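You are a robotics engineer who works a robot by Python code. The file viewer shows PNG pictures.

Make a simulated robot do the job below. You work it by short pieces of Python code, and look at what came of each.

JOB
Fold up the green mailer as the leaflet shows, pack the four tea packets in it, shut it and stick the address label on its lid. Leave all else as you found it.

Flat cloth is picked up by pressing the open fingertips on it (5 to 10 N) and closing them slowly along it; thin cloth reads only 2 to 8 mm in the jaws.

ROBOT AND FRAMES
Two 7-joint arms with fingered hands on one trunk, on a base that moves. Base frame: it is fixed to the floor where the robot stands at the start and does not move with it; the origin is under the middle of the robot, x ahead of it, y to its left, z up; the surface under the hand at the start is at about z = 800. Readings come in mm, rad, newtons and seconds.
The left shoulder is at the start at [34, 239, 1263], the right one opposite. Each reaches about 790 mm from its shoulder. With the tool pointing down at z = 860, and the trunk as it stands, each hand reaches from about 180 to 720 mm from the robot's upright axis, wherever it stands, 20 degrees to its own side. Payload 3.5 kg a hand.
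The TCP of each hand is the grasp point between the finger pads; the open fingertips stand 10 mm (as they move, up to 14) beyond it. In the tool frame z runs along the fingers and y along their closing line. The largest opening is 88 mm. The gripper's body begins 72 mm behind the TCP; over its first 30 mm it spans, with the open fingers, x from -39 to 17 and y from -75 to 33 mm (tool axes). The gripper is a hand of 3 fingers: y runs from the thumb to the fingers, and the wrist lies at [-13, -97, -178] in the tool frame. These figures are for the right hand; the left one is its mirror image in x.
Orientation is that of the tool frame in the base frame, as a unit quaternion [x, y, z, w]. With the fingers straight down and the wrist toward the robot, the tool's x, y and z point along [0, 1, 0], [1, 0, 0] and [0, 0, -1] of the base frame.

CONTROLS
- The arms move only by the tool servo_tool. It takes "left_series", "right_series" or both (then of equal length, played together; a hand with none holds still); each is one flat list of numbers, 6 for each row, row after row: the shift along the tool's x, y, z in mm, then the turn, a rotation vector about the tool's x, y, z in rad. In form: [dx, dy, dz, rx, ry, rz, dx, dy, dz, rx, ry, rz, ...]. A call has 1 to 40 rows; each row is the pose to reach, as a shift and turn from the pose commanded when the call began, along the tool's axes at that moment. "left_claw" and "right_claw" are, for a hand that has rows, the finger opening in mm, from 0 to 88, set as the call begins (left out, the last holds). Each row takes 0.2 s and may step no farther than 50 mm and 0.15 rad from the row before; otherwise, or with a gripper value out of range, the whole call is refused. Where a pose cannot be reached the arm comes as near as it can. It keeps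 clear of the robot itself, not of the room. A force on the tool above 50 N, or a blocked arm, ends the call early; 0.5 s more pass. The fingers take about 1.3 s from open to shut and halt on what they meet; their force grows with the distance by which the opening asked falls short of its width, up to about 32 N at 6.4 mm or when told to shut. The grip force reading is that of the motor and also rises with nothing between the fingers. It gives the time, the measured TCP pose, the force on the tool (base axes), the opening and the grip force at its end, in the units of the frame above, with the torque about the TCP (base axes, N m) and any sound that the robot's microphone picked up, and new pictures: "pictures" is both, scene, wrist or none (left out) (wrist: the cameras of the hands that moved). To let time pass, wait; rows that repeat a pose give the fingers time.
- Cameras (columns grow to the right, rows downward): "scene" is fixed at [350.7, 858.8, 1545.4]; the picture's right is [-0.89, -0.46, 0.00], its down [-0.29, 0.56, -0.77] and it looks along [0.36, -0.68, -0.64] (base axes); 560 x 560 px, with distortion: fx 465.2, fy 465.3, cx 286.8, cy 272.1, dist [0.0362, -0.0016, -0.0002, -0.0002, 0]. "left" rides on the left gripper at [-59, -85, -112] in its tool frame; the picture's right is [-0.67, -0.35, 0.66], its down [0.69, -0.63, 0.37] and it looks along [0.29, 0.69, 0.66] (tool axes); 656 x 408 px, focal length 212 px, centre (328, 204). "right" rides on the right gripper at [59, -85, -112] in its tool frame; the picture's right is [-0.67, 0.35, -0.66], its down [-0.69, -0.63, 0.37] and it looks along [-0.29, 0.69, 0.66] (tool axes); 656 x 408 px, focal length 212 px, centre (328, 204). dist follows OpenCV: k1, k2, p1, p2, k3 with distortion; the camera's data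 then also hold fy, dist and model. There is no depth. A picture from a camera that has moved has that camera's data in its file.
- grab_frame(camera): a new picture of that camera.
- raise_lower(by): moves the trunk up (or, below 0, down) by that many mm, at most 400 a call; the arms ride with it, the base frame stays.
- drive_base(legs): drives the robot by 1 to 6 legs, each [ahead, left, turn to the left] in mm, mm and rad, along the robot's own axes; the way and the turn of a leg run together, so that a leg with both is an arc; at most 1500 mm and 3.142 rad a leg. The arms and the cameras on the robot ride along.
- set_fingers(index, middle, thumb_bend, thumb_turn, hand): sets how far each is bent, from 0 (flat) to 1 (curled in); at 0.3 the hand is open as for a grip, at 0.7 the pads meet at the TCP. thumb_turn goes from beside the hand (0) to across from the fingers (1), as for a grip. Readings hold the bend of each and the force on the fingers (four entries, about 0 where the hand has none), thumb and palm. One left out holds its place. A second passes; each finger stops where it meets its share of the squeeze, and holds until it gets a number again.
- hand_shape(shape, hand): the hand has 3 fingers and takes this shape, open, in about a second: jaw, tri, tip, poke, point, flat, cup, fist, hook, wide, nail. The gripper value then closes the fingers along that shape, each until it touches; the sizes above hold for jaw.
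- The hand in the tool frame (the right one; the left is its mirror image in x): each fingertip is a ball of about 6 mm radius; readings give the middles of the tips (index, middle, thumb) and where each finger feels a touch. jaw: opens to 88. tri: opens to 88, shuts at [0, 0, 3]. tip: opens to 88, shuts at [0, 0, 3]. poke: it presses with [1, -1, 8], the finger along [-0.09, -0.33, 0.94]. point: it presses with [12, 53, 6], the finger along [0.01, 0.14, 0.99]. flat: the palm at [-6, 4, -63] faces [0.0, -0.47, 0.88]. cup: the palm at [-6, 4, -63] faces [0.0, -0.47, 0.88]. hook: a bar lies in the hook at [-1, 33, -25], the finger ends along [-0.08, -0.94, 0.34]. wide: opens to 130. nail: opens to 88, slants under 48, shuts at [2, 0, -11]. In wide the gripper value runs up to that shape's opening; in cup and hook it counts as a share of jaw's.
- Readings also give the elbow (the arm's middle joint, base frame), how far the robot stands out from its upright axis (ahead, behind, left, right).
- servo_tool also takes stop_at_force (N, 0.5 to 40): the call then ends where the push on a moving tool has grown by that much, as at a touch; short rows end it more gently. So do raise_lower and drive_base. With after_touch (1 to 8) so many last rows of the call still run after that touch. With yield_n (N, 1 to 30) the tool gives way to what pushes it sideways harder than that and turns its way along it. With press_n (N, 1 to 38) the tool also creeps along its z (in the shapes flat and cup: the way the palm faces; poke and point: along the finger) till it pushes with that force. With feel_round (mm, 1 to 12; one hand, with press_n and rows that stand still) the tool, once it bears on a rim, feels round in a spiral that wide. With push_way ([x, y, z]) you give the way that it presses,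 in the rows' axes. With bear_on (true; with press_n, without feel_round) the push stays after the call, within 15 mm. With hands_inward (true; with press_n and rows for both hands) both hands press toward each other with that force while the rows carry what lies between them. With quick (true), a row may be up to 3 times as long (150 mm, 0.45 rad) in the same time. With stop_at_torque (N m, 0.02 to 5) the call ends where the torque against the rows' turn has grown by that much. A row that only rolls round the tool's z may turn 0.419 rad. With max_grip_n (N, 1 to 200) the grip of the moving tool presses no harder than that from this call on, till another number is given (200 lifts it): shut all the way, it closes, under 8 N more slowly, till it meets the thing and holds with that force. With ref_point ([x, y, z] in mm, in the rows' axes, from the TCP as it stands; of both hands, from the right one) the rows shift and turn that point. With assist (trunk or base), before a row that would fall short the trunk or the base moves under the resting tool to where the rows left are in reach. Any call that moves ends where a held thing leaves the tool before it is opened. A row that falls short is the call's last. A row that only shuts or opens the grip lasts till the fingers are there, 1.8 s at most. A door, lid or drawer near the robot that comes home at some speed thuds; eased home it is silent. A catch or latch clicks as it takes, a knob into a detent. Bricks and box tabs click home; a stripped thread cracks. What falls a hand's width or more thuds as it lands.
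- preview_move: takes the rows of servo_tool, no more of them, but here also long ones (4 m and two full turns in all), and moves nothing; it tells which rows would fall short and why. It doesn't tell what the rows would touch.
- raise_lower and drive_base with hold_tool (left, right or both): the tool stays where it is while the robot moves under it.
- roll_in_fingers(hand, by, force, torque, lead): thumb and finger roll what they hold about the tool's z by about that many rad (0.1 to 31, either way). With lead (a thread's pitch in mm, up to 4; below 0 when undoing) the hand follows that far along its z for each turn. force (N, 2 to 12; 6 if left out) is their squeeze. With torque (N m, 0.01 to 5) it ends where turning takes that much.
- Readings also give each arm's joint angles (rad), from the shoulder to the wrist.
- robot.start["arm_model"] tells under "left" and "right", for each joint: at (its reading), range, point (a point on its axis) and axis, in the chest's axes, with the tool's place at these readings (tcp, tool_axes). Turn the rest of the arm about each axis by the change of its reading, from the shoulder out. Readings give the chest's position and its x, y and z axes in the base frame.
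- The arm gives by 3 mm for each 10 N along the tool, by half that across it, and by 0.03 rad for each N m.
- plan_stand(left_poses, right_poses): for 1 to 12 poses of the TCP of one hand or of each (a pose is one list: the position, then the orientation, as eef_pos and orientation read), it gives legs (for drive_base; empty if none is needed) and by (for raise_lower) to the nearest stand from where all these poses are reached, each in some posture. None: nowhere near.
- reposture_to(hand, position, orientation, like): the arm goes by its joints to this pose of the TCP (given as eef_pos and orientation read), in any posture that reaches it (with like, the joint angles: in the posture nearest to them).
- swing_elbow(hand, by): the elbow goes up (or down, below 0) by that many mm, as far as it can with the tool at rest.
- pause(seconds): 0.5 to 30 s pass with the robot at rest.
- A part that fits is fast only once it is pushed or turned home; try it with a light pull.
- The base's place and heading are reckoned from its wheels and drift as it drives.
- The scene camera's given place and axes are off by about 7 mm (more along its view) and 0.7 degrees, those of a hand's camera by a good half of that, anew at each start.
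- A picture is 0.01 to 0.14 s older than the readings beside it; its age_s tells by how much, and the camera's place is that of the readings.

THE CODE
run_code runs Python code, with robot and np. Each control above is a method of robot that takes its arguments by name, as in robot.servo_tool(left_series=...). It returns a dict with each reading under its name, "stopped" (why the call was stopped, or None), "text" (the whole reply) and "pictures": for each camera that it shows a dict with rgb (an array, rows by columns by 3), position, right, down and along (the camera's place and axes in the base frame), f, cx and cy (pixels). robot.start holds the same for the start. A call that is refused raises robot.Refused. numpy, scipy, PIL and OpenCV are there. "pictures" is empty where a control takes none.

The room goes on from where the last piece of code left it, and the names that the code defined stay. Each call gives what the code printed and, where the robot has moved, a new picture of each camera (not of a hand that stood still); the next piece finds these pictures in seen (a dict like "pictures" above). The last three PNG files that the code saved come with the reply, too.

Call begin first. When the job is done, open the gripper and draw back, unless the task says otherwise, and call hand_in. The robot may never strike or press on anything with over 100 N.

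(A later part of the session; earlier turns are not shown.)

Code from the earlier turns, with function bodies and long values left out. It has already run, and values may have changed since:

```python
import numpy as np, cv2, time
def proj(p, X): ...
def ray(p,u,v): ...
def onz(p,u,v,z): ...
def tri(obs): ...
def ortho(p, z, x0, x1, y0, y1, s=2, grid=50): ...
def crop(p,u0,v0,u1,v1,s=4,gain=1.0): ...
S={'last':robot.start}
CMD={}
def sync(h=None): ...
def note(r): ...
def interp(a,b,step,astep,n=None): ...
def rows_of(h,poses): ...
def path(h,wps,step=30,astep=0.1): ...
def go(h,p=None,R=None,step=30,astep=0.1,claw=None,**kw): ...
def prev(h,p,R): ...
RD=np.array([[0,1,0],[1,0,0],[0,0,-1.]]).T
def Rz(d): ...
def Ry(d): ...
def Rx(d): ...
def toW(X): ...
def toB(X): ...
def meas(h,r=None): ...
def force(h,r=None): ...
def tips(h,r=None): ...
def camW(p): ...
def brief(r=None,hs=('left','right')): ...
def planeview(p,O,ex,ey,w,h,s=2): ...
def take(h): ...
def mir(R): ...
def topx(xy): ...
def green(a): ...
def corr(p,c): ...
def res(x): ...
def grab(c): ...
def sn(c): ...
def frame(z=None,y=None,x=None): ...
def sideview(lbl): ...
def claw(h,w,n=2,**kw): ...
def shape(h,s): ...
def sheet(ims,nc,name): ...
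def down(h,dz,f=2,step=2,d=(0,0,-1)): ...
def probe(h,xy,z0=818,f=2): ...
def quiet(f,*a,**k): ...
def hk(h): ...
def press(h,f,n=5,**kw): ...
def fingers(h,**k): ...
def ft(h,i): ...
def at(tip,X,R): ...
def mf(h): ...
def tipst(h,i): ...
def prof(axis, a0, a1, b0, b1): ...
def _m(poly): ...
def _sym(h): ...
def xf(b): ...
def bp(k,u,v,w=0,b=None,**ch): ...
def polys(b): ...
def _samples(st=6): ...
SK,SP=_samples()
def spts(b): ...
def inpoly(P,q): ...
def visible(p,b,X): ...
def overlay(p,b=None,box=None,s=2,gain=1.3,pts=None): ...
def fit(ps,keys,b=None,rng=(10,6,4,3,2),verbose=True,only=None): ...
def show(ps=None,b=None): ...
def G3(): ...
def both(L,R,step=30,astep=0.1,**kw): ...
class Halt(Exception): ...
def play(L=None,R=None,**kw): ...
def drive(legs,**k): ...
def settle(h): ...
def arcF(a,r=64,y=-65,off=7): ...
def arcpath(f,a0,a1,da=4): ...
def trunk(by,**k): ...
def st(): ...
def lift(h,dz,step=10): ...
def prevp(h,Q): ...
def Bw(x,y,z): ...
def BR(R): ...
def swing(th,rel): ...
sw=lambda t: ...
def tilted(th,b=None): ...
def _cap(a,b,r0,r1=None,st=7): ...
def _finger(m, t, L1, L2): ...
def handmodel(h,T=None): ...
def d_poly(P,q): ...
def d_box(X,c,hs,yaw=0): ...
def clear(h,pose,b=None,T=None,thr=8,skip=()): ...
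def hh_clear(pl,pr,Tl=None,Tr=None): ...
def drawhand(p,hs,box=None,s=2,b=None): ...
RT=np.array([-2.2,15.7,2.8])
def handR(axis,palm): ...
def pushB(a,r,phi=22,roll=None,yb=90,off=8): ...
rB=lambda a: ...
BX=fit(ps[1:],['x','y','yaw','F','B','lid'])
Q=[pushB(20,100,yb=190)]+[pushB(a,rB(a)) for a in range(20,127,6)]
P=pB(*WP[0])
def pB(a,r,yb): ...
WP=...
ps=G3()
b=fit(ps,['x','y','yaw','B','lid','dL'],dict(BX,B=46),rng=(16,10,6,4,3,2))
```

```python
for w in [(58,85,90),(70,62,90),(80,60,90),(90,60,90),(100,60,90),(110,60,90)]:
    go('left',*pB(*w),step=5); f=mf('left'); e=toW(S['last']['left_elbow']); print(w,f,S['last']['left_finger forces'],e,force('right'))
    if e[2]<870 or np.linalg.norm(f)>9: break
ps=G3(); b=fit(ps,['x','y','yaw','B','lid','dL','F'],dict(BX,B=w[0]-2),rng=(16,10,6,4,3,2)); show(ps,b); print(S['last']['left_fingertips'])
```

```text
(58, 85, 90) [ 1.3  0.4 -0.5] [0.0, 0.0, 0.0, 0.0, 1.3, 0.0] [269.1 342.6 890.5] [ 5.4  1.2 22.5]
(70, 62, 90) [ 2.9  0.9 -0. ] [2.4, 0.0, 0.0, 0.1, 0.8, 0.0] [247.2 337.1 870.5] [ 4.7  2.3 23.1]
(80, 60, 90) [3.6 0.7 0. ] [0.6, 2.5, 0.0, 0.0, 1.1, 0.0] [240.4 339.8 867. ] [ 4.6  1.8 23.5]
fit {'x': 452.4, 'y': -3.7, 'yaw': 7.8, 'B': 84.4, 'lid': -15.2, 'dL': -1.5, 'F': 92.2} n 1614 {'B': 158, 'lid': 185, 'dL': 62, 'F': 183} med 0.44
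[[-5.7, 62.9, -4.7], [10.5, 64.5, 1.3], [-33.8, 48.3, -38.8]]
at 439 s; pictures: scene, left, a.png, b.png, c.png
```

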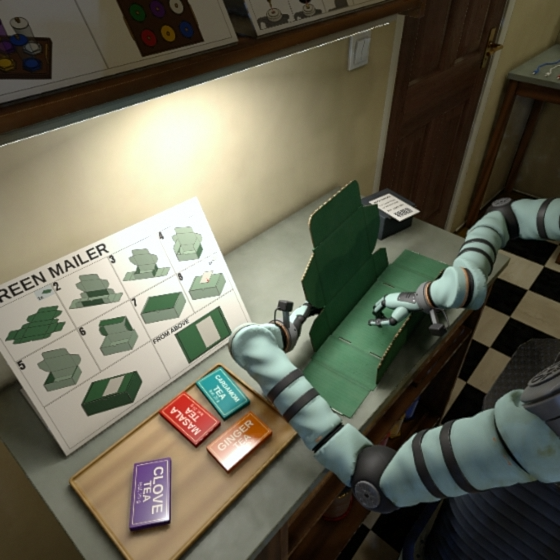

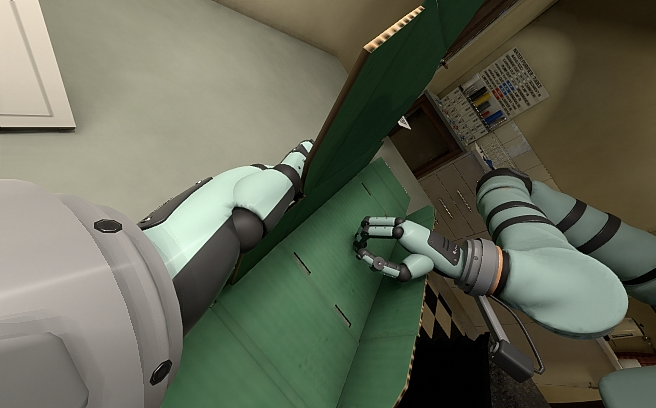

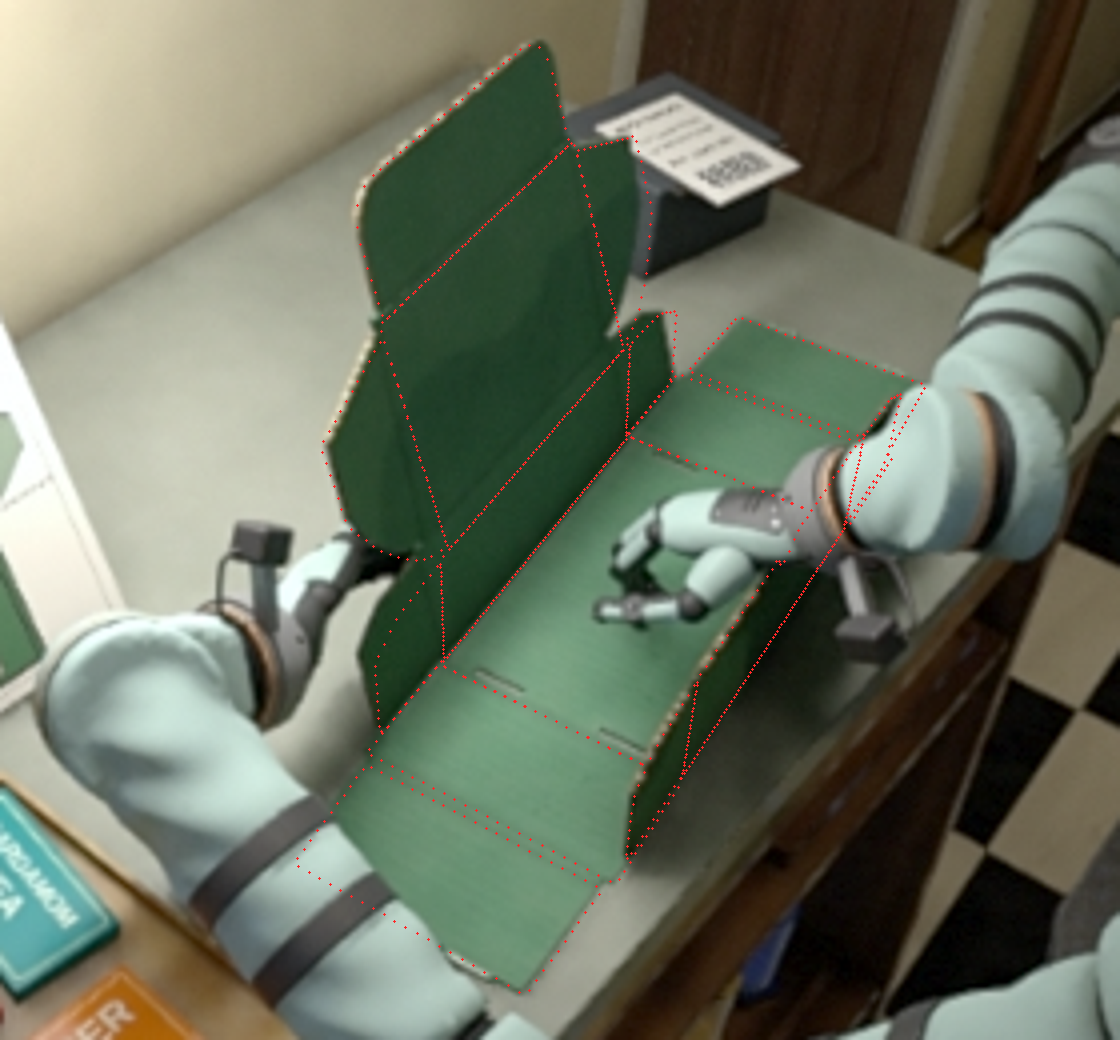

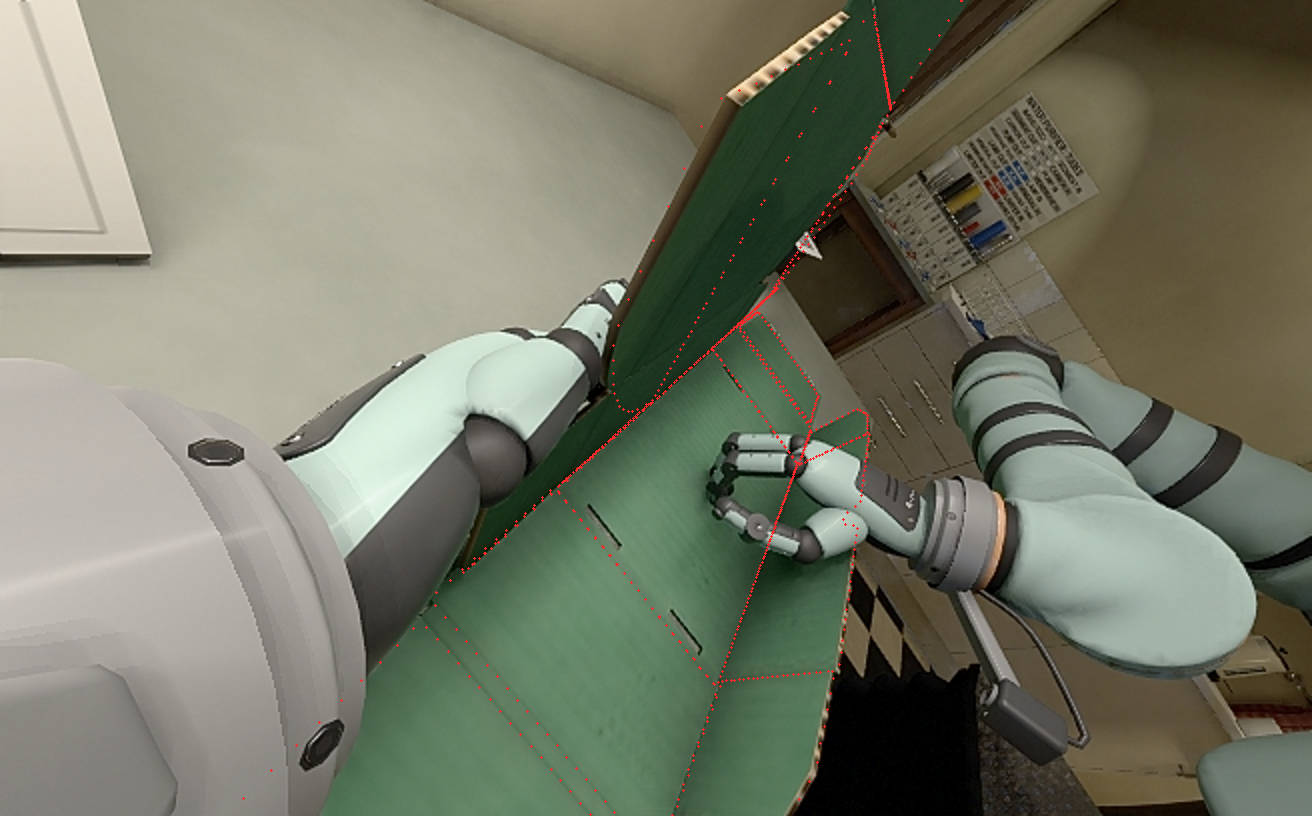

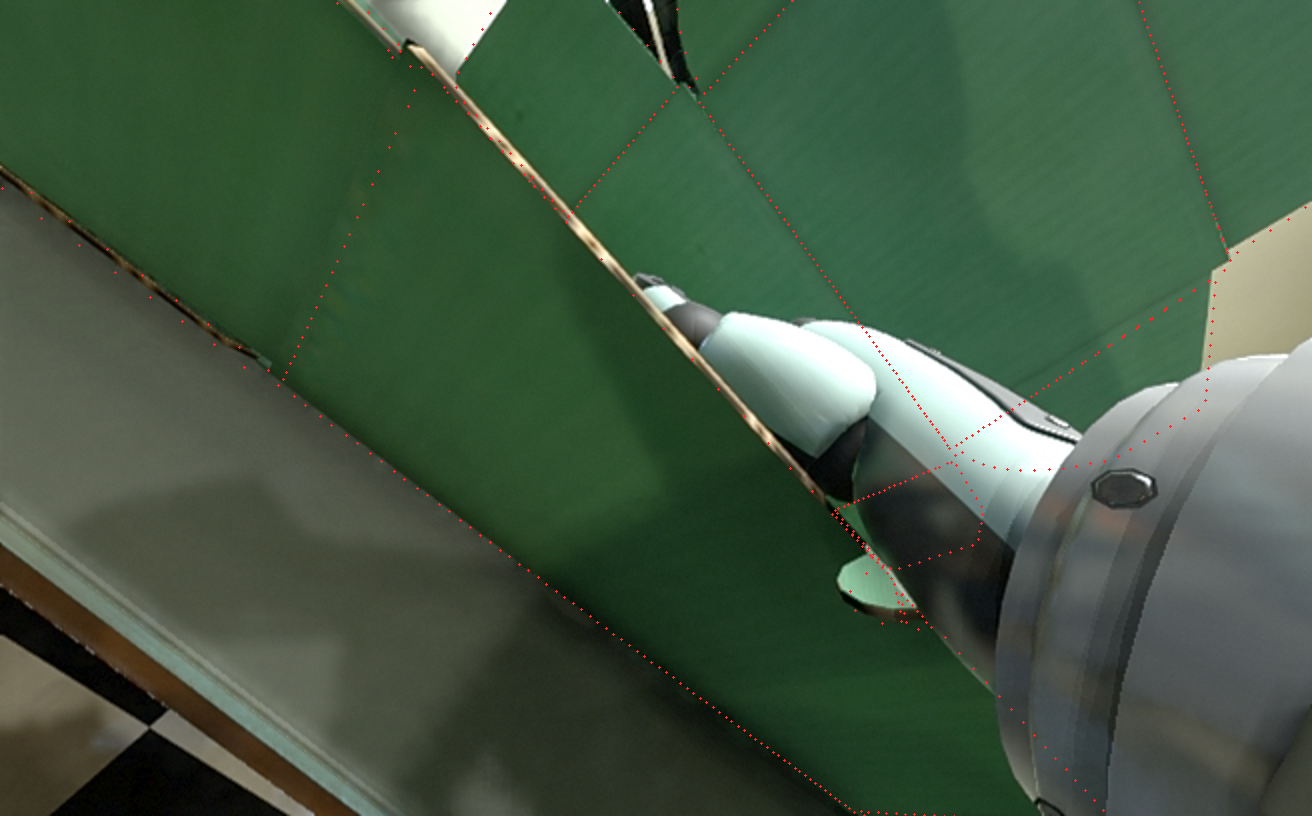

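```python
lib6=r'''
from scipy.ndimage import distance_transform_edt
def edgemaps(ps):
    out=[]
    for p in ps:
        if '_E' not in p:
            a=p['rgb'].astype(np.float32); L=np.stack([gaussian_filter(np.log(a[...,c]+12),0.9) for c in range(3)],-1)
            gx=np.gradient(L,axis=1); gy=np.gradient(L,axis=0)
            g=gaussian_filter((a[...,1]-a[...,0])/(a[...,1]+a[...,0]+8),0.7); gb=gaussian_filter((a[...,1]-a[...,2])/(a[...,1]+a[...,2]+8),0.7)
            m=cv2.dilate(((g>0.11)&(gb>0.075)).astype(np.uint8),np.ones((5,5),np.uint8)).astype(np.float32)
            p['_E']=[gaussian_filter(v*m,1.2) for v in((gx*gx).sum(-1),(gx*gy).sum(-1),(gy*gy).sum(-1))]
        out.append(p['_E'])
    return out
def score(ps,b,only=None):
    X,D=spts(b); s=0
    if only: k=np.isin(SK,only); X,D=X[k],D[k]
    for p,E in zip(ps,edgemaps(ps)):
        H,W=E[0].shape; uv=proj(p,X); t=proj(p,X+D)-uv; L=np.linalg.norm(t,axis=1); t/=L[:,None]+1e-9
        ok=visible(p,b,X)&np.isfinite(uv[:,0])&(uv[:,0]>1)&(uv[:,0]<W-2)&(uv[:,1]>1)&(uv[:,1]<H-2)
        e=[map_coordinates(v,[uv[ok,1],uv[ok,0]],order=1) for v in E]; nx,ny=-t[ok,1],t[ok,0]
        v=(e[0]*nx*nx+2*e[1]*nx*ny+e[2]*ny*ny)-(e[0]*ny*ny-2*e[1]*nx*ny+e[2]*nx*nx)
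        s+=(np.minimum(np.sqrt(np.maximum(v,0))/0.06,1)*np.minimum(L[ok]*2,1)).sum()
    return s
KIDS={'F':['F','eFL','eFR'],'B':['B','eBL','eBR'],'lid':['lid','dL','dR','T'],'SL':['SL'],'SR':['SR']}
def scan(ps,b,key,lo,hi,st=2):
    A=np.arange(lo,hi+.1,st); sc=[score(ps,dict(b,**{key:a}),KIDS.get(key,[key])) for a in A]
    return dict(b,**{key:float(A[int(np.argmax(sc))])})
def est(ps,b,keys,**rg):
    for k,(lo,hi) in rg.items(): b=scan(ps,b,k,lo,hi)
    return fit(ps,keys,b,rng=(5,4,3,2))
'''
open('lib6.py','w').write(lib6); exec(lib6)
b=est(ps,dict(b,lid=0),['x','y','yaw','B','lid','dL','F'],B=(60,100),lid=(-20,20),dL=(-10,30))
for w in [(90,60,90),(100,60,90),(110,60,90),(120,60,90)]:
    go('left',*pB(*w),step=5); f=mf('left'); e=toW(S['last']['left_elbow']); print(w,f,S['last']['left_finger forces'],e,force('right'))
    if e[2]<840 or np.linalg.norm(f)>9: break
ps=G3(); b=est(ps,dict(b,lid=0,B=113),['x','y','yaw','B','lid','dL','F'],B=(90,130),lid=(-20,20),dL=(-10,30)); show(ps[:2],b); print(S['last']['left_fingertips'])
```

```text
fit {'x': 451.5, 'y': -2.0, 'yaw': 7.3, 'B': 73.2, 'lid': 0.8, 'dL': 8.0, 'F': 92.2} n 1883 {'B': 220, 'lid': 259, 'dL': 107, 'F': 187} med 0.40
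  stopped: stopped in row 3 (left hand): the held thing left the tool; the commanded pose is now the measured one
t 440.4 stop=stopped in row 3 (left hand): the held thing left the tool; the commanded pose is now the measured one
  left p=[473.6 135.7 879. ] F=[ 2.5  0.3 -0.1] w=32.1 g=1.0 ff=[2.3 0.  0.  0.  0.  0. ]
  right p=[426.7  11.7 801.8] F=[ 4.7  0.8 20.5] w=37.1 g=10.4 ff=[11.6  9.8  0.1  0.   0.   0.1]
  stopped in row 3 (left hand): the held thing left the tool; the commanded pose is now the measured one
Traceback (most recent call last):
  File "code50", line 36, in <module>
    go('left',*pB(*w),step=5); f=mf('left'); e=toW(S['last']['left_elbow']); print(w,f,S['last']['left_finger forces'],e,force('right'))
    ~~^^^^^^^^^^^^^^^^^^^^^^^
  File "code30", line 6, in play
    if r['stopped'] and 'stop_at_force' not in kw and 'stop_at_torque' not in kw: brief(); raise Halt(r['stopped'])
                                                                                           ^^^^^^^^^^^^^^^^^^^^^^^^
Halt: stopped in row 3 (left hand): the held thing left the tool; the commanded pose is now the measured one
at 440 s; pictures: scene, left
```

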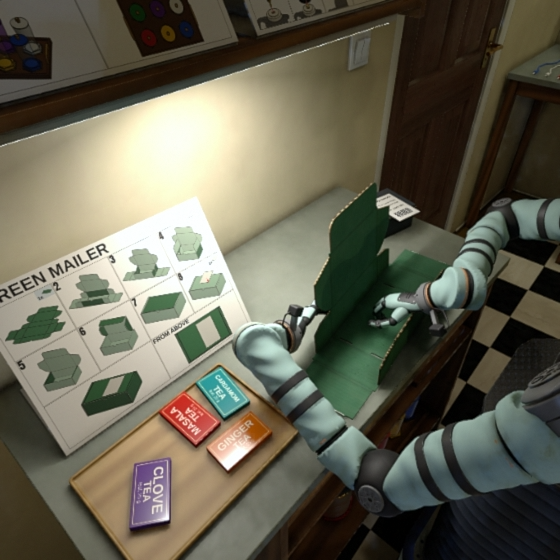

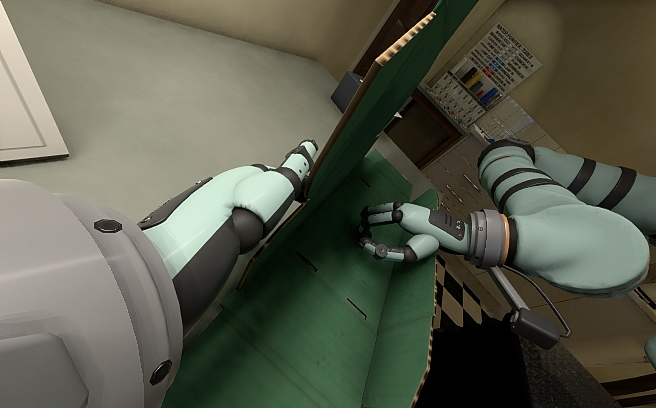

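```python
print(S['last']['right_fingertips'],tips('right'),S['last'].get('right_touch'),S['last']['right_finger forces'])
print(clear('right',meas('right'),dict(BX,B=126,lid=0),thr=12))
def gos(h,p,R,**k):
    # go on through spurious 'held thing left' stops
    for i in range(4):
        try: return go(h,p,R,**k)
        except Halt as e:
            if 'held thing' not in str(e): raise
for w in [(90,60,90),(100,60,90),(110,60,90),(120,60,90)]:
    gos('left',*pB(*w),step=5); f=mf('left'); e=toW(S['last']['left_elbow']); print(w,f,S['last']['left_finger forces'],e,force('right'),meas('right')[0])
    if e[2]<840 or np.linalg.norm(f)>9: break
ps=G3(); b=est(ps,dict(b,lid=0,B=113),['x','y','yaw','B','lid','dL','F'],B=(90,130),lid=(-20,20),dL=(-10,30)); show(ps[:2],b); print(S['last']['left_fingertips'])
```

```text
[[4.6, 11.5, -5.7], [-9.4, 12.2, -4.9], [45.6, 28.3, -34.9]] [[436.8  17.6 808.8]
 [439.3   3.8 808.1]
 [445.   59.8 840. ]] [[8.0, 9.2, 0.2], [-8.6, 9.2, 0.0], None] [11.6, 9.8, 0.1, 0.0, 0.0, 0.1]
thenar/F:-5 middletip/floor:-0 indextip/floor:0 middletip/table:2 middle/floor:3 indextip/table:3 index/floor:4 middle/table:5 index/table:6 middle/lid:10 palm/lid:11 ring/lid:11
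  stopped: stopped in row 1 (left hand): the held thing left the tool; the commanded pose is now the measured one
t 441.7 stop=stopped in row 1 (left hand): the held thing left the tool; the commanded pose is now the measured one
  left p=[471.7 134.  878.9] F=[ 1.5 -0.  -0.6] w=31.9 g=1.4 ff=[2.2 0.3 0.  0.  0.  0. ]
  right p=[427.4  13.4 800.4] F=[ 5.1  1.1 21.2] w=36.5 g=10.6 ff=[10.6 10.6  0.1  0.   0.   0. ]
  stopped in row 1 (left hand): the held thing left the tool; the commanded pose is now the measured one
(90, 60, 90) [2.8 1.  0.6] [0.7, 2.8, 0.1, 0.0, 0.1, 0.0] [236.2 340.4 862.8] [ 5.7  1.5 23.5] [426.9  12.1 799.7]
(100, 60, 90) [1.9 0.4 1. ] [1.8, 2.0, 0.1, 0.1, 0.0, 0.0] [229.5 336.6 855.9] [ 5.6  0.5 24.4] [427.6  13.4 797.1]
(110, 60, 90) [3.1 1.1 0.5] [1.6, 1.2, 0.0, 0.0, 0.1, 0.1] [222.3 330.3 850.9] [ 3.9  2.4 20.7] [427.6  11.9 795.9]
(120, 60, 90) [ 3.2 -0.7  0.8] [1.2, 1.1, 0.0, 0.0, 0.0, 0.0] [216.1 330.1 843.4] [ 4.   2.5 20.2] [425.9  11.8 795.5]
fit {'x': 446.5, 'y': -2.7, 'yaw': 9.3, 'B': 110.6, 'lid': 0.3, 'dL': 3.2, 'F': 92.4} n 1527 {'B': 192, 'lid': 166, 'dL': 89, 'F': 169} med 0.43
[[-7.1, 60.6, -2.5], [9.8, 62.7, -0.7], [-34.2, 46.7, -38.8]]
at 448 s; pictures: scene, right, left, a.png, b.png
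```

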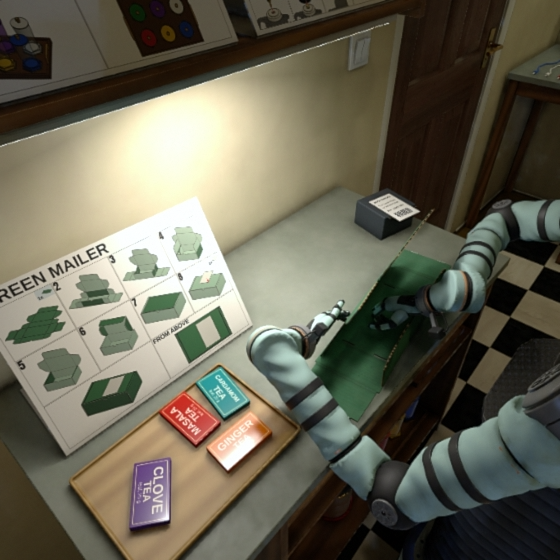

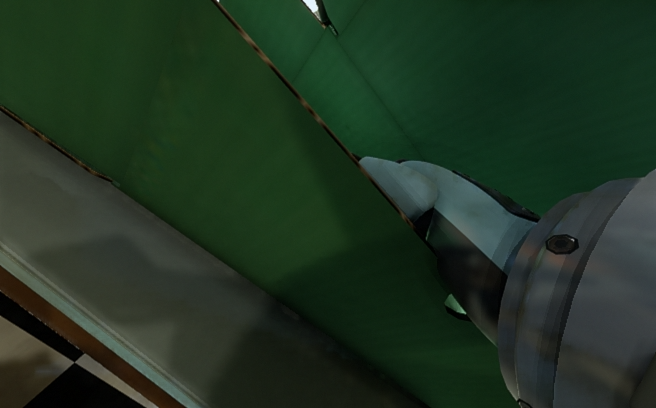

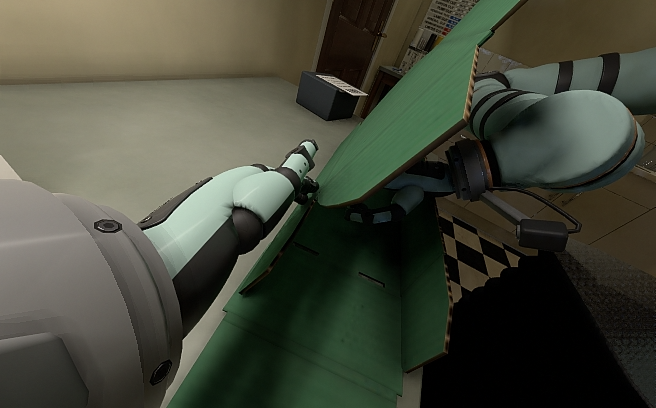

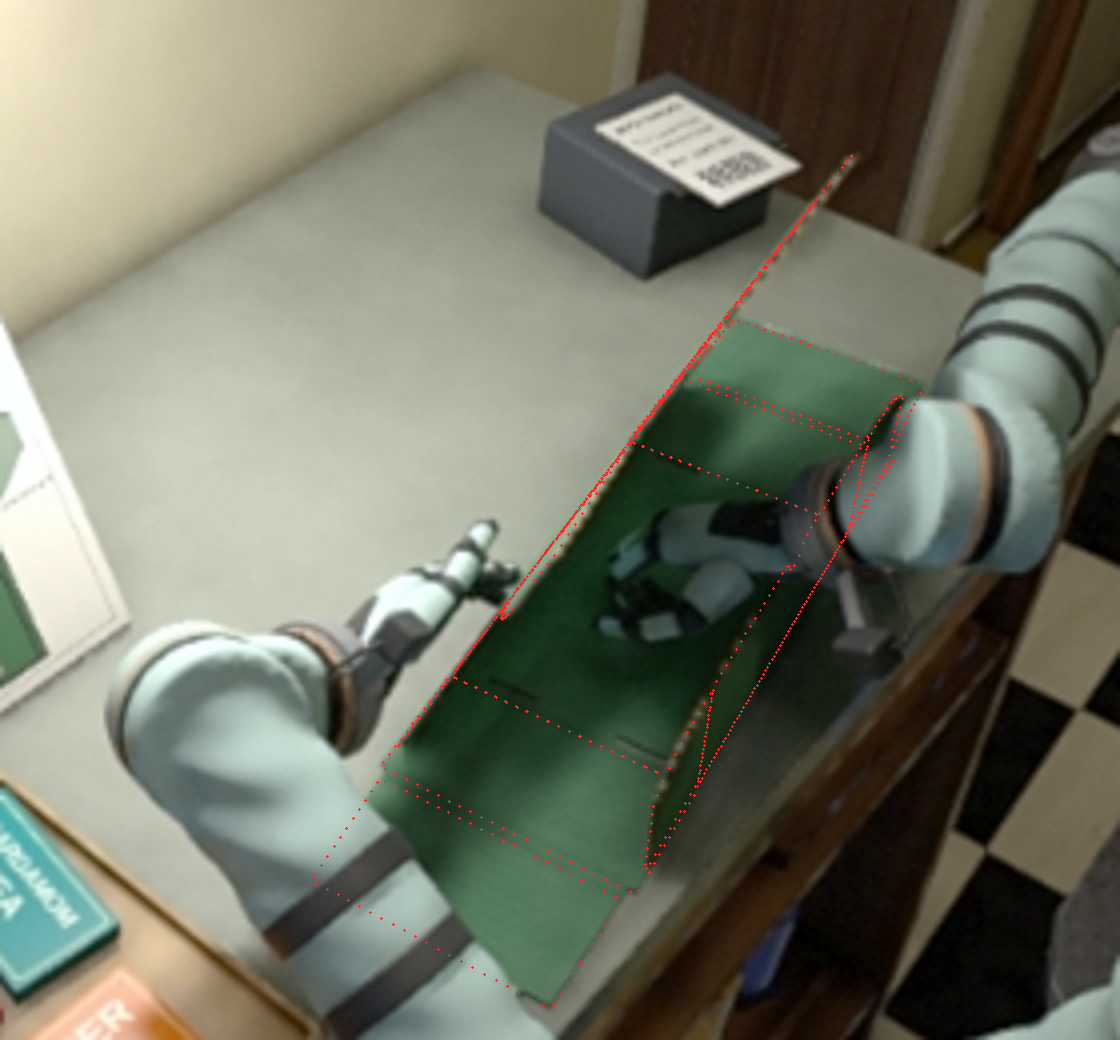

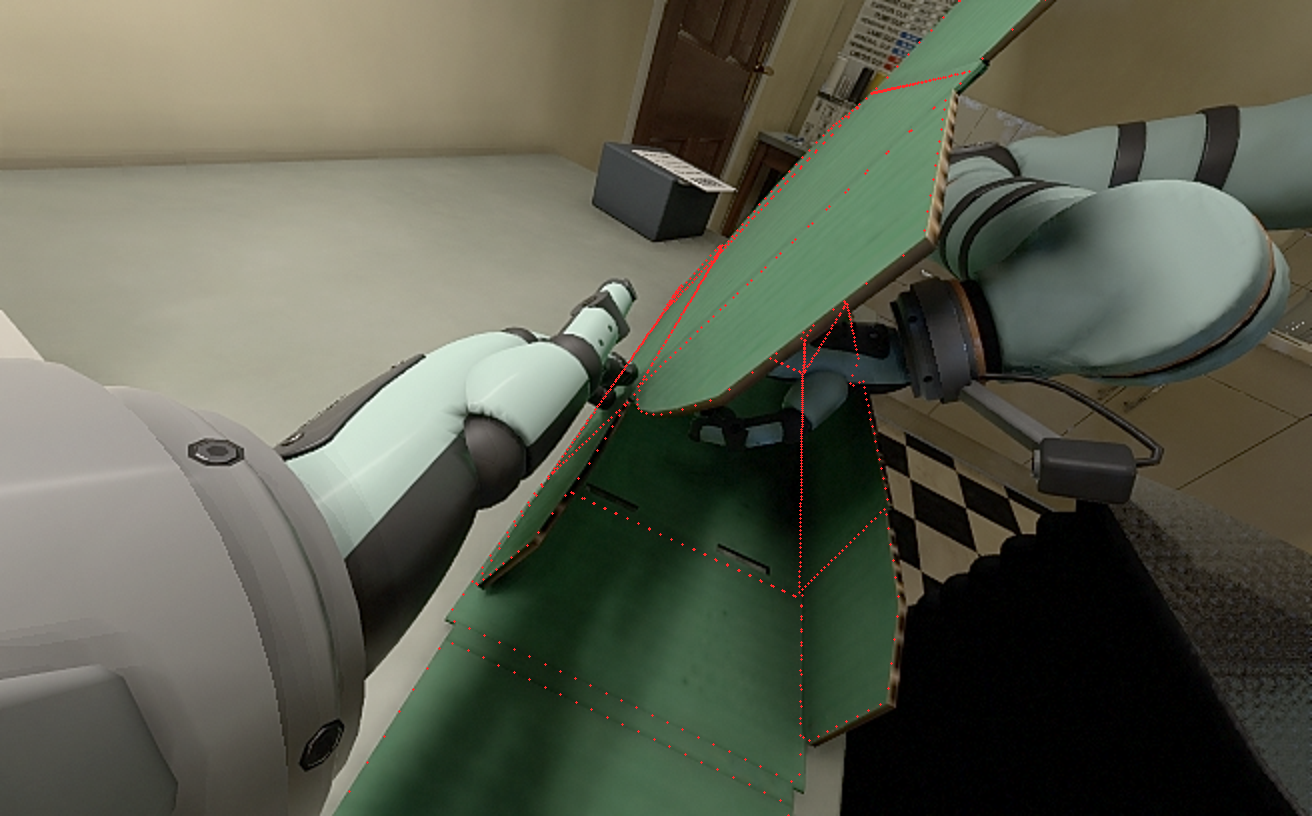

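```python
BX=dict(b)
for w in [(118,60,88),(125,60,88),(130,60,88)]:
    gos('left',*pB(*w),step=4); f=mf('left'); e=toW(S['last']['left_elbow']); print(w,f,S['last']['left_finger forces'],e,force('right'),meas('right')[0])
    if e[2]<820 or np.linalg.norm(f)>9: break
ps=G3(); b=est(ps,dict(b,lid=0,B=123),['x','y','yaw','B','lid','dL','F'],B=(100,135),lid=(-20,20)); show(ps[:2],b)
```

```text
(118, 60, 88) [ 2.5 -0.1  1.9] [1.6, 0.2, 0.0, 0.0, 0.0, 0.1] [203.4 331.1 839.9] [ 2.8  0.8 19.9] [426.4  12.1 794.4]
(125, 60, 88) [ 2.9 -1.2  1.9] [0.4, 2.3, 0.1, 0.0, 0.0, 0.0] [195.1 333.8 835.4] [ 3.1  0.5 18. ] [426.3  12.  794.2]
(130, 60, 88) [ 2.2 -0.7  4.8] [0.0, 7.1, 0.1, 0.0, 0.1, 0.0] [191.7 327.2 834.4] [ 3.6  1.5 19.2] [426.2  12.  794. ]
fit {'x': 446.0, 'y': -2.6, 'yaw': 9.5, 'B': 110.9, 'lid': -0.6, 'dL': 6.4, 'F': 93.2} n 1033 {'B': 119, 'lid': 78, 'dL': 69, 'F': 139} med 0.44
at 453 s; pictures: scene, left, a.png, b.png
```

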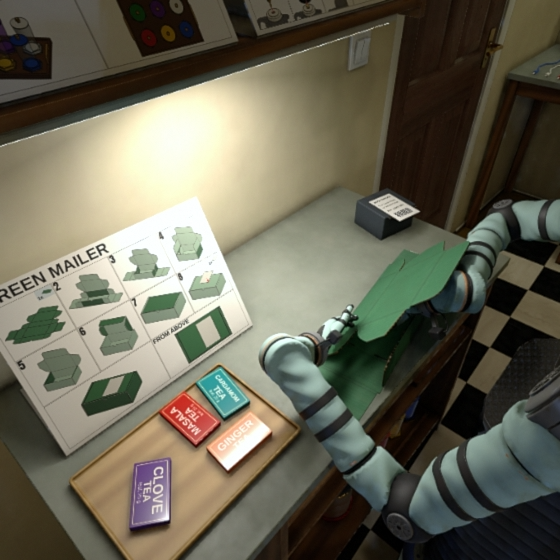

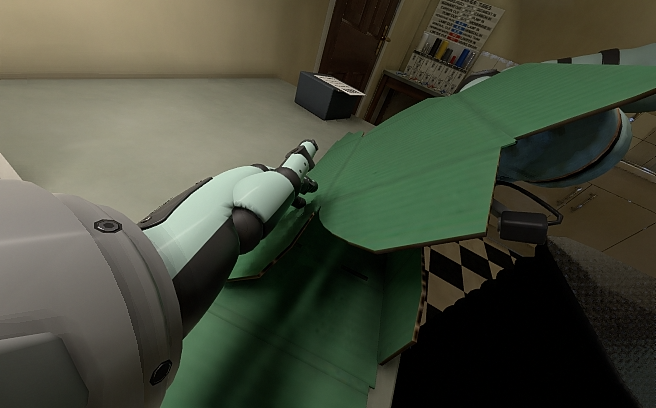

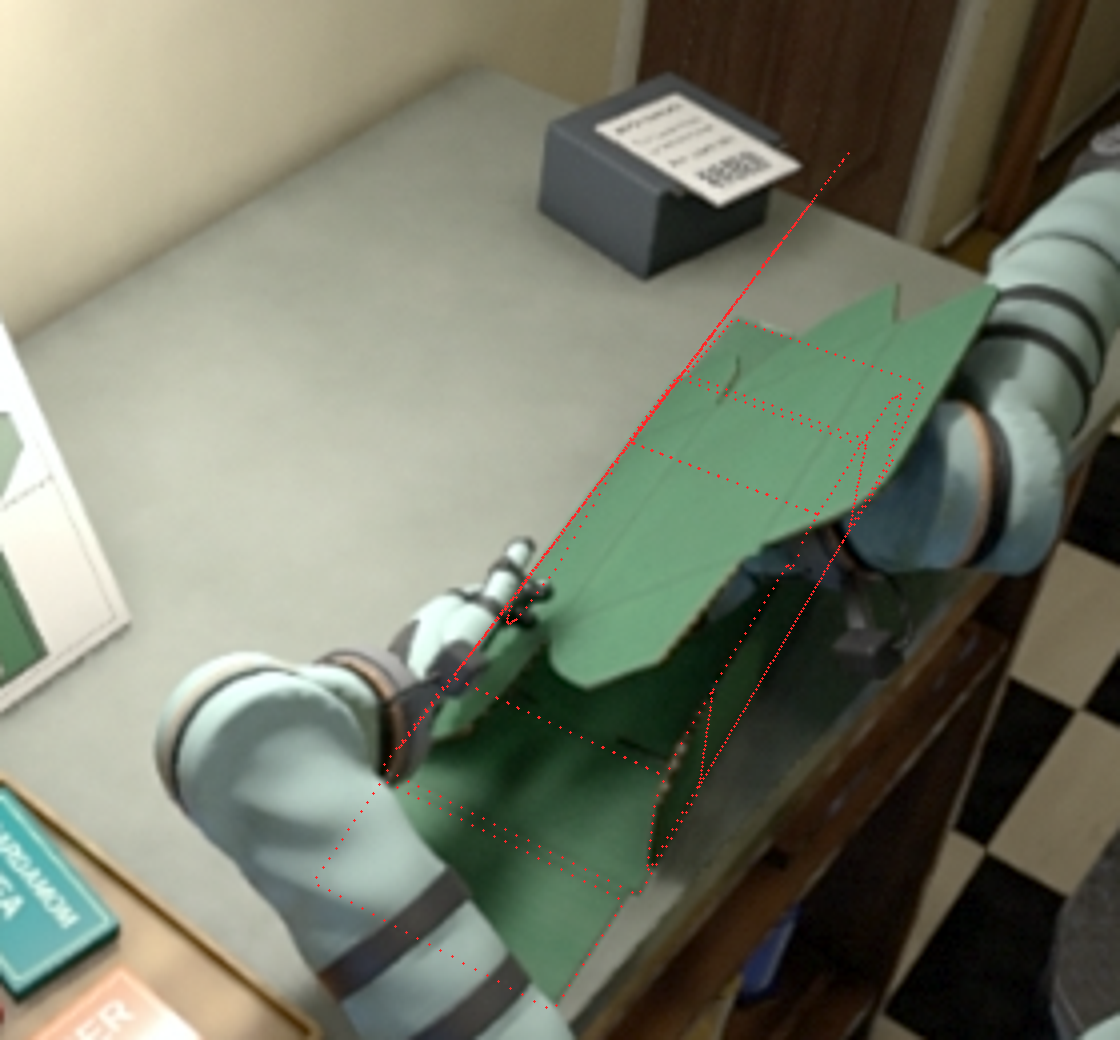

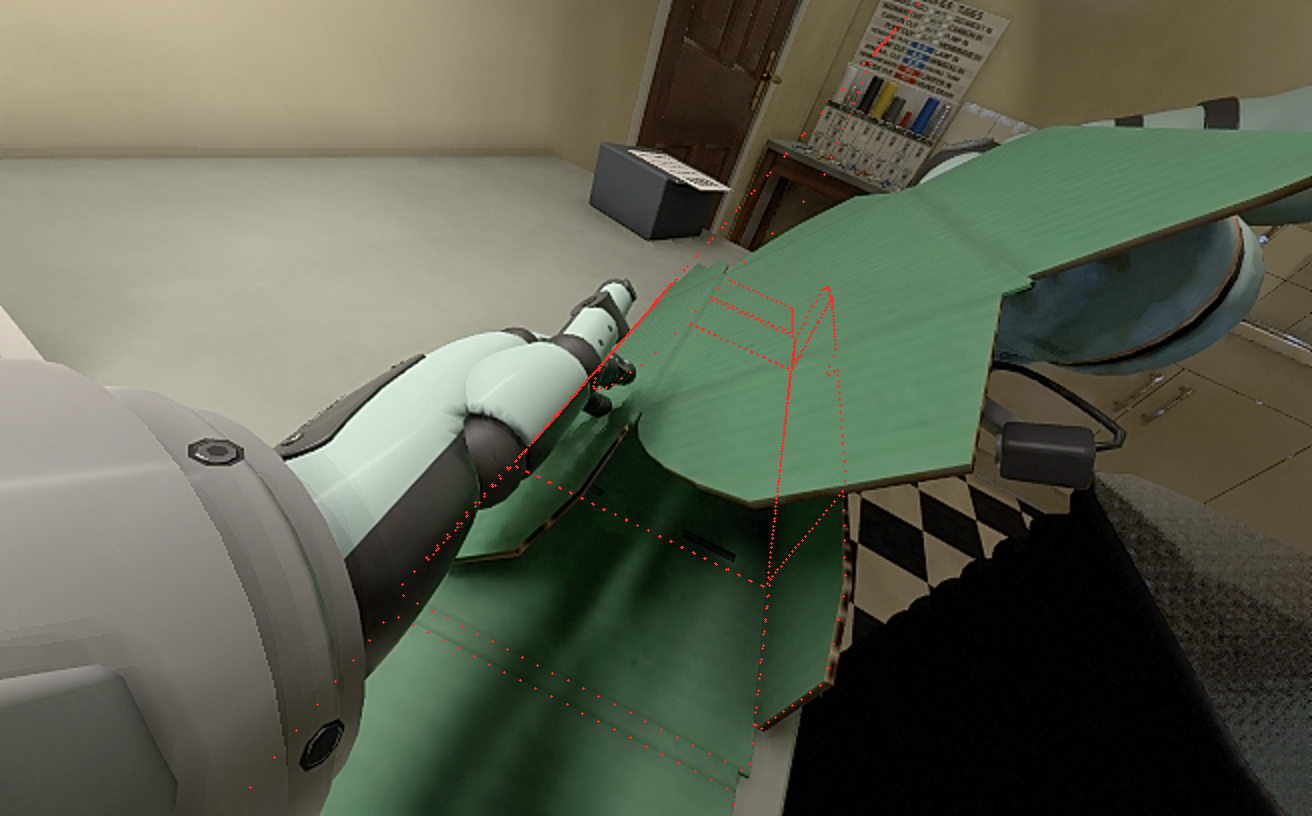

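```python
b=fit(ps,['x','y','yaw','B','lid','dL','F'],dict(b,B=129,lid=0,dL=0),rng=(14,10,6,4,3,2))
for w in [(115,60,88),(100,60,88),(85,60,88),(75,62,90)]:
    gos('left',*pB(*w),step=5)
gos('left',*pB(75,62,200),step=15); go('left',CMD['left'][0]+[-20,0,90],None)
ps=G3(); b=fit(ps,['x','y','yaw','B','lid','dL','F'],dict(b,B=93,lid=0,dL=0),rng=(14,10,6,4,3,2)); show(ps[:2],b)
```

```text
fit {'x': 446.0, 'y': -2.6, 'yaw': 9.6, 'B': 130.3, 'lid': 0.8, 'dL': 4.5, 'F': 93.5} n 1177 {'B': 129, 'lid': 71, 'dL': 75, 'F': 132} med 0.44
fit {'x': 446.5, 'y': -2.5, 'yaw': 9.6, 'B': 90.5, 'lid': 7.4, 'dL': 5.5, 'F': 91.3} n 1618 {'B': 164, 'lid': 162, 'dL': 76, 'F': 167} med 0.46
at 461 s; pictures: scene, left, a.png, b.png
```

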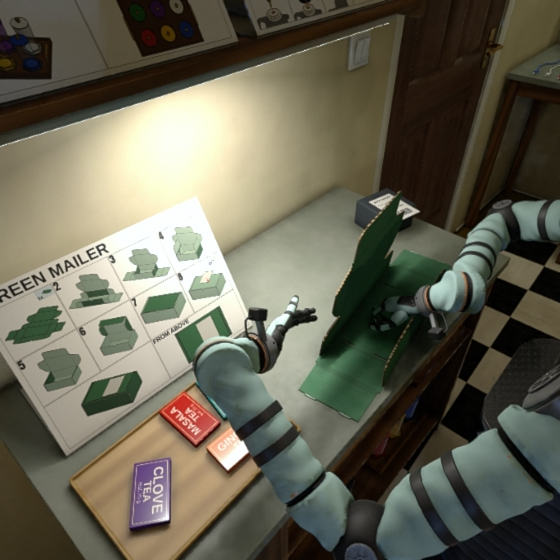

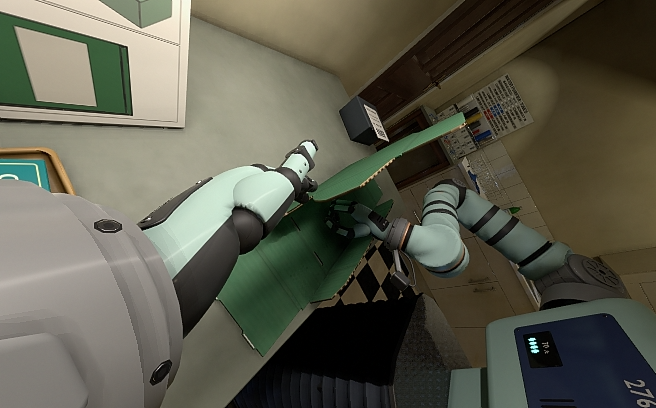

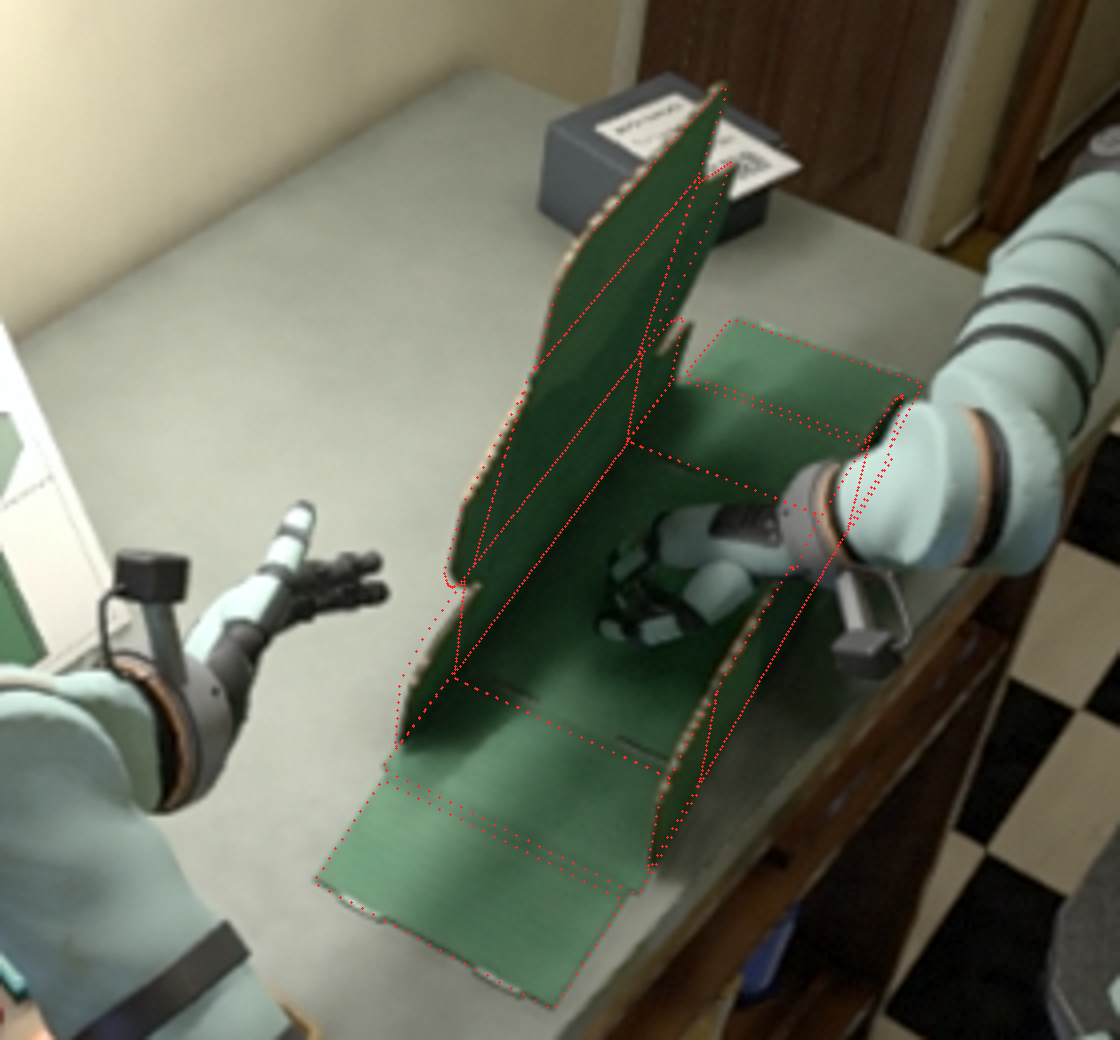

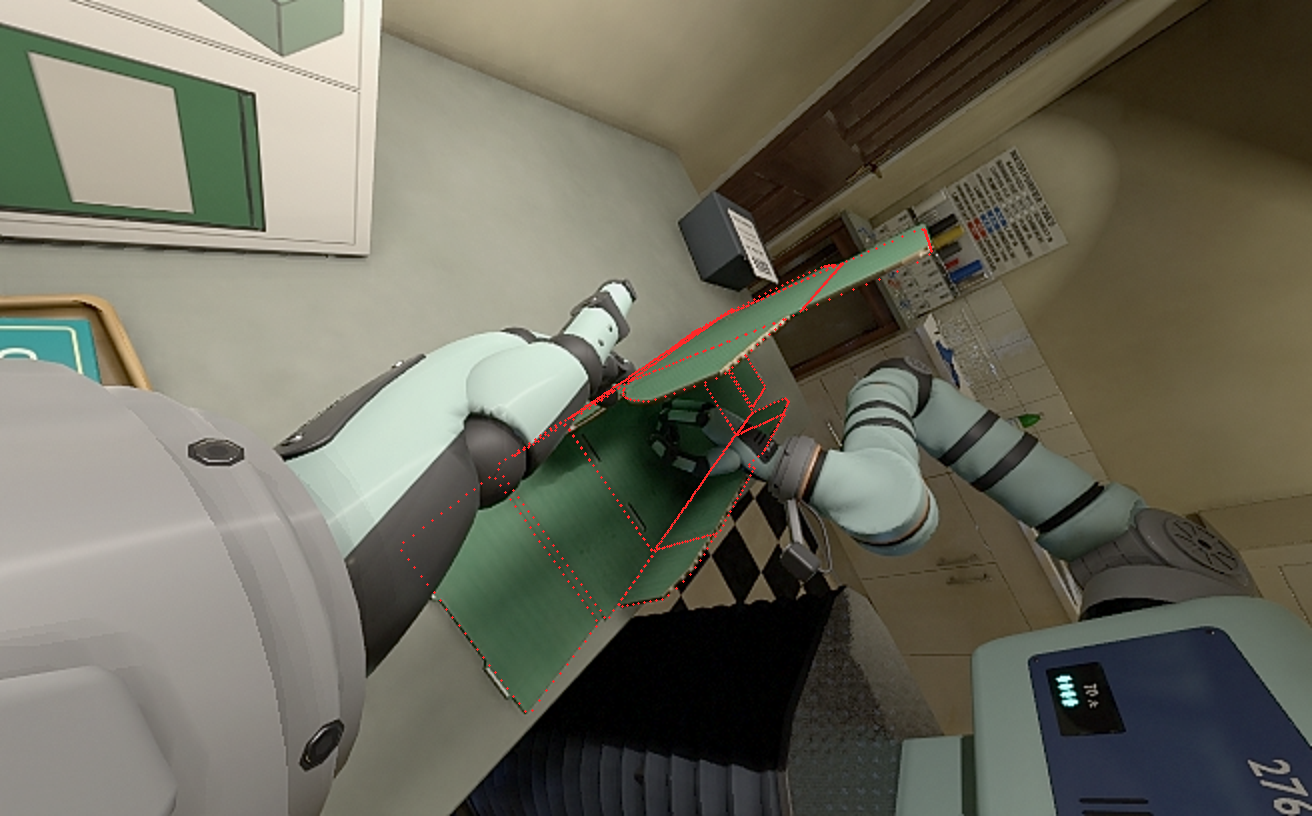

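```python
BX=fit(ps,['x','y','yaw','B','lid','dL','F'],dict(b,B=96.5,lid=0),rng=(4,3,2))
shape('left','point'); shape('left','point'); print(S['last']['left_fingertips'])
PT={'right':np.array([12.2,56.5,-1.5]),'left':np.array([-12.2,56.5,-1.5])}
SG={'left':1,'right':-1}
def earpose(h,fb,a,r=50,z=42,off=7.5,pit=28,yaw=-90):
    s=SG[h]; k='e'+fb+('L' if s>0 else 'R'); u=(69.2+z)*(1 if fb=='B' else -1)
    X=bp(k,u,s*(109.7+r),-off,**{k:a,fb:91})
    R=Rz(yaw)@Ry(-pit)@RD
    if s<0: R=mir(R)
    return at(PT[h],X,BR(R))
for fb in 'FB':
    for a in [-12,0,30,60,90,118]:
        P=earpose('left',fb,a); print(fb,a,P[0],clear('left',P,dict(BX,**{'e'+fb+'L':max(a,0)},**({'eFL':85} if fb=='B' else {})),thr=12),hh_clear(P,meas('right')))
print(prevp('left',[earpose('left','F',a) for a in range(-12,119,10)]+[earpose('left','B',a) for a in range(-12,119,10)]))
```

```text
fit {'x': 446.7, 'y': -3.2, 'yaw': 9.8, 'B': 94.3, 'lid': 2.0, 'dL': 3.5, 'F': 91.3} n 1683 {'B': 184, 'lid': 179, 'dL': 82, 'F': 165} med 0.47
[[-11.0, 53.3, -0.2], [7.1, -6.7, -47.4], [-14.7, 25.2, -22.3]]
F -12 [338.6 187.3 816. ] index/eFL:9 indextip/eFL:10 (72, 'index', 'cam')
F 0 [348.3 191.7 815.8] index/eFL:-2 indextip/eFL:-1 (78, 'index', 'cam')
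F 30 [374.4 193.2 815.3] indextip/eFL:1 index/eFL:2 (90, 'index', 'cam')
F 60 [397.8 181.5 815. ] indextip/eFL:2 index/eFL:5 (75, 'indextip', 'thumb')
F 90 [412.2 159.6 814.8] indextip/eFL:3 index/eFL:6 (49, 'indextip', 'thumb')
F 118 [414.  135.2 814.8] indextip/eFL:3 index/eFL:6 (27, 'indextip', 'thumb')
B -12 [508.5 216.8 816. ]  (113, 'indextip', 'thumbtip')
B 0 [498.  217.6 815.8] indextip/eBL:4 index/eBL:5 (109, 'indextip', 'thumbtip')
B 30 [472.8 210.3 815.3] indextip/eBL:5 index/eBL:7 (94, 'indextip', 'thumbtip')
B 60 [454.8 191.4 815. ] indextip/eBL:4 index/eBL:8 (72, 'indextip', 'thumbtip')
B 90 [448.6 165.9 814.8] indextip/eBL:3 index/eBL:6 (46, 'indextip', 'thumbtip')
B 118 [455.  142.3 814.8] indextip/eBL:1 index/eBL:4 (24, 'indextip', 'thumbtip')
every row is in reach
at 463 s; pictures: scene, left
```

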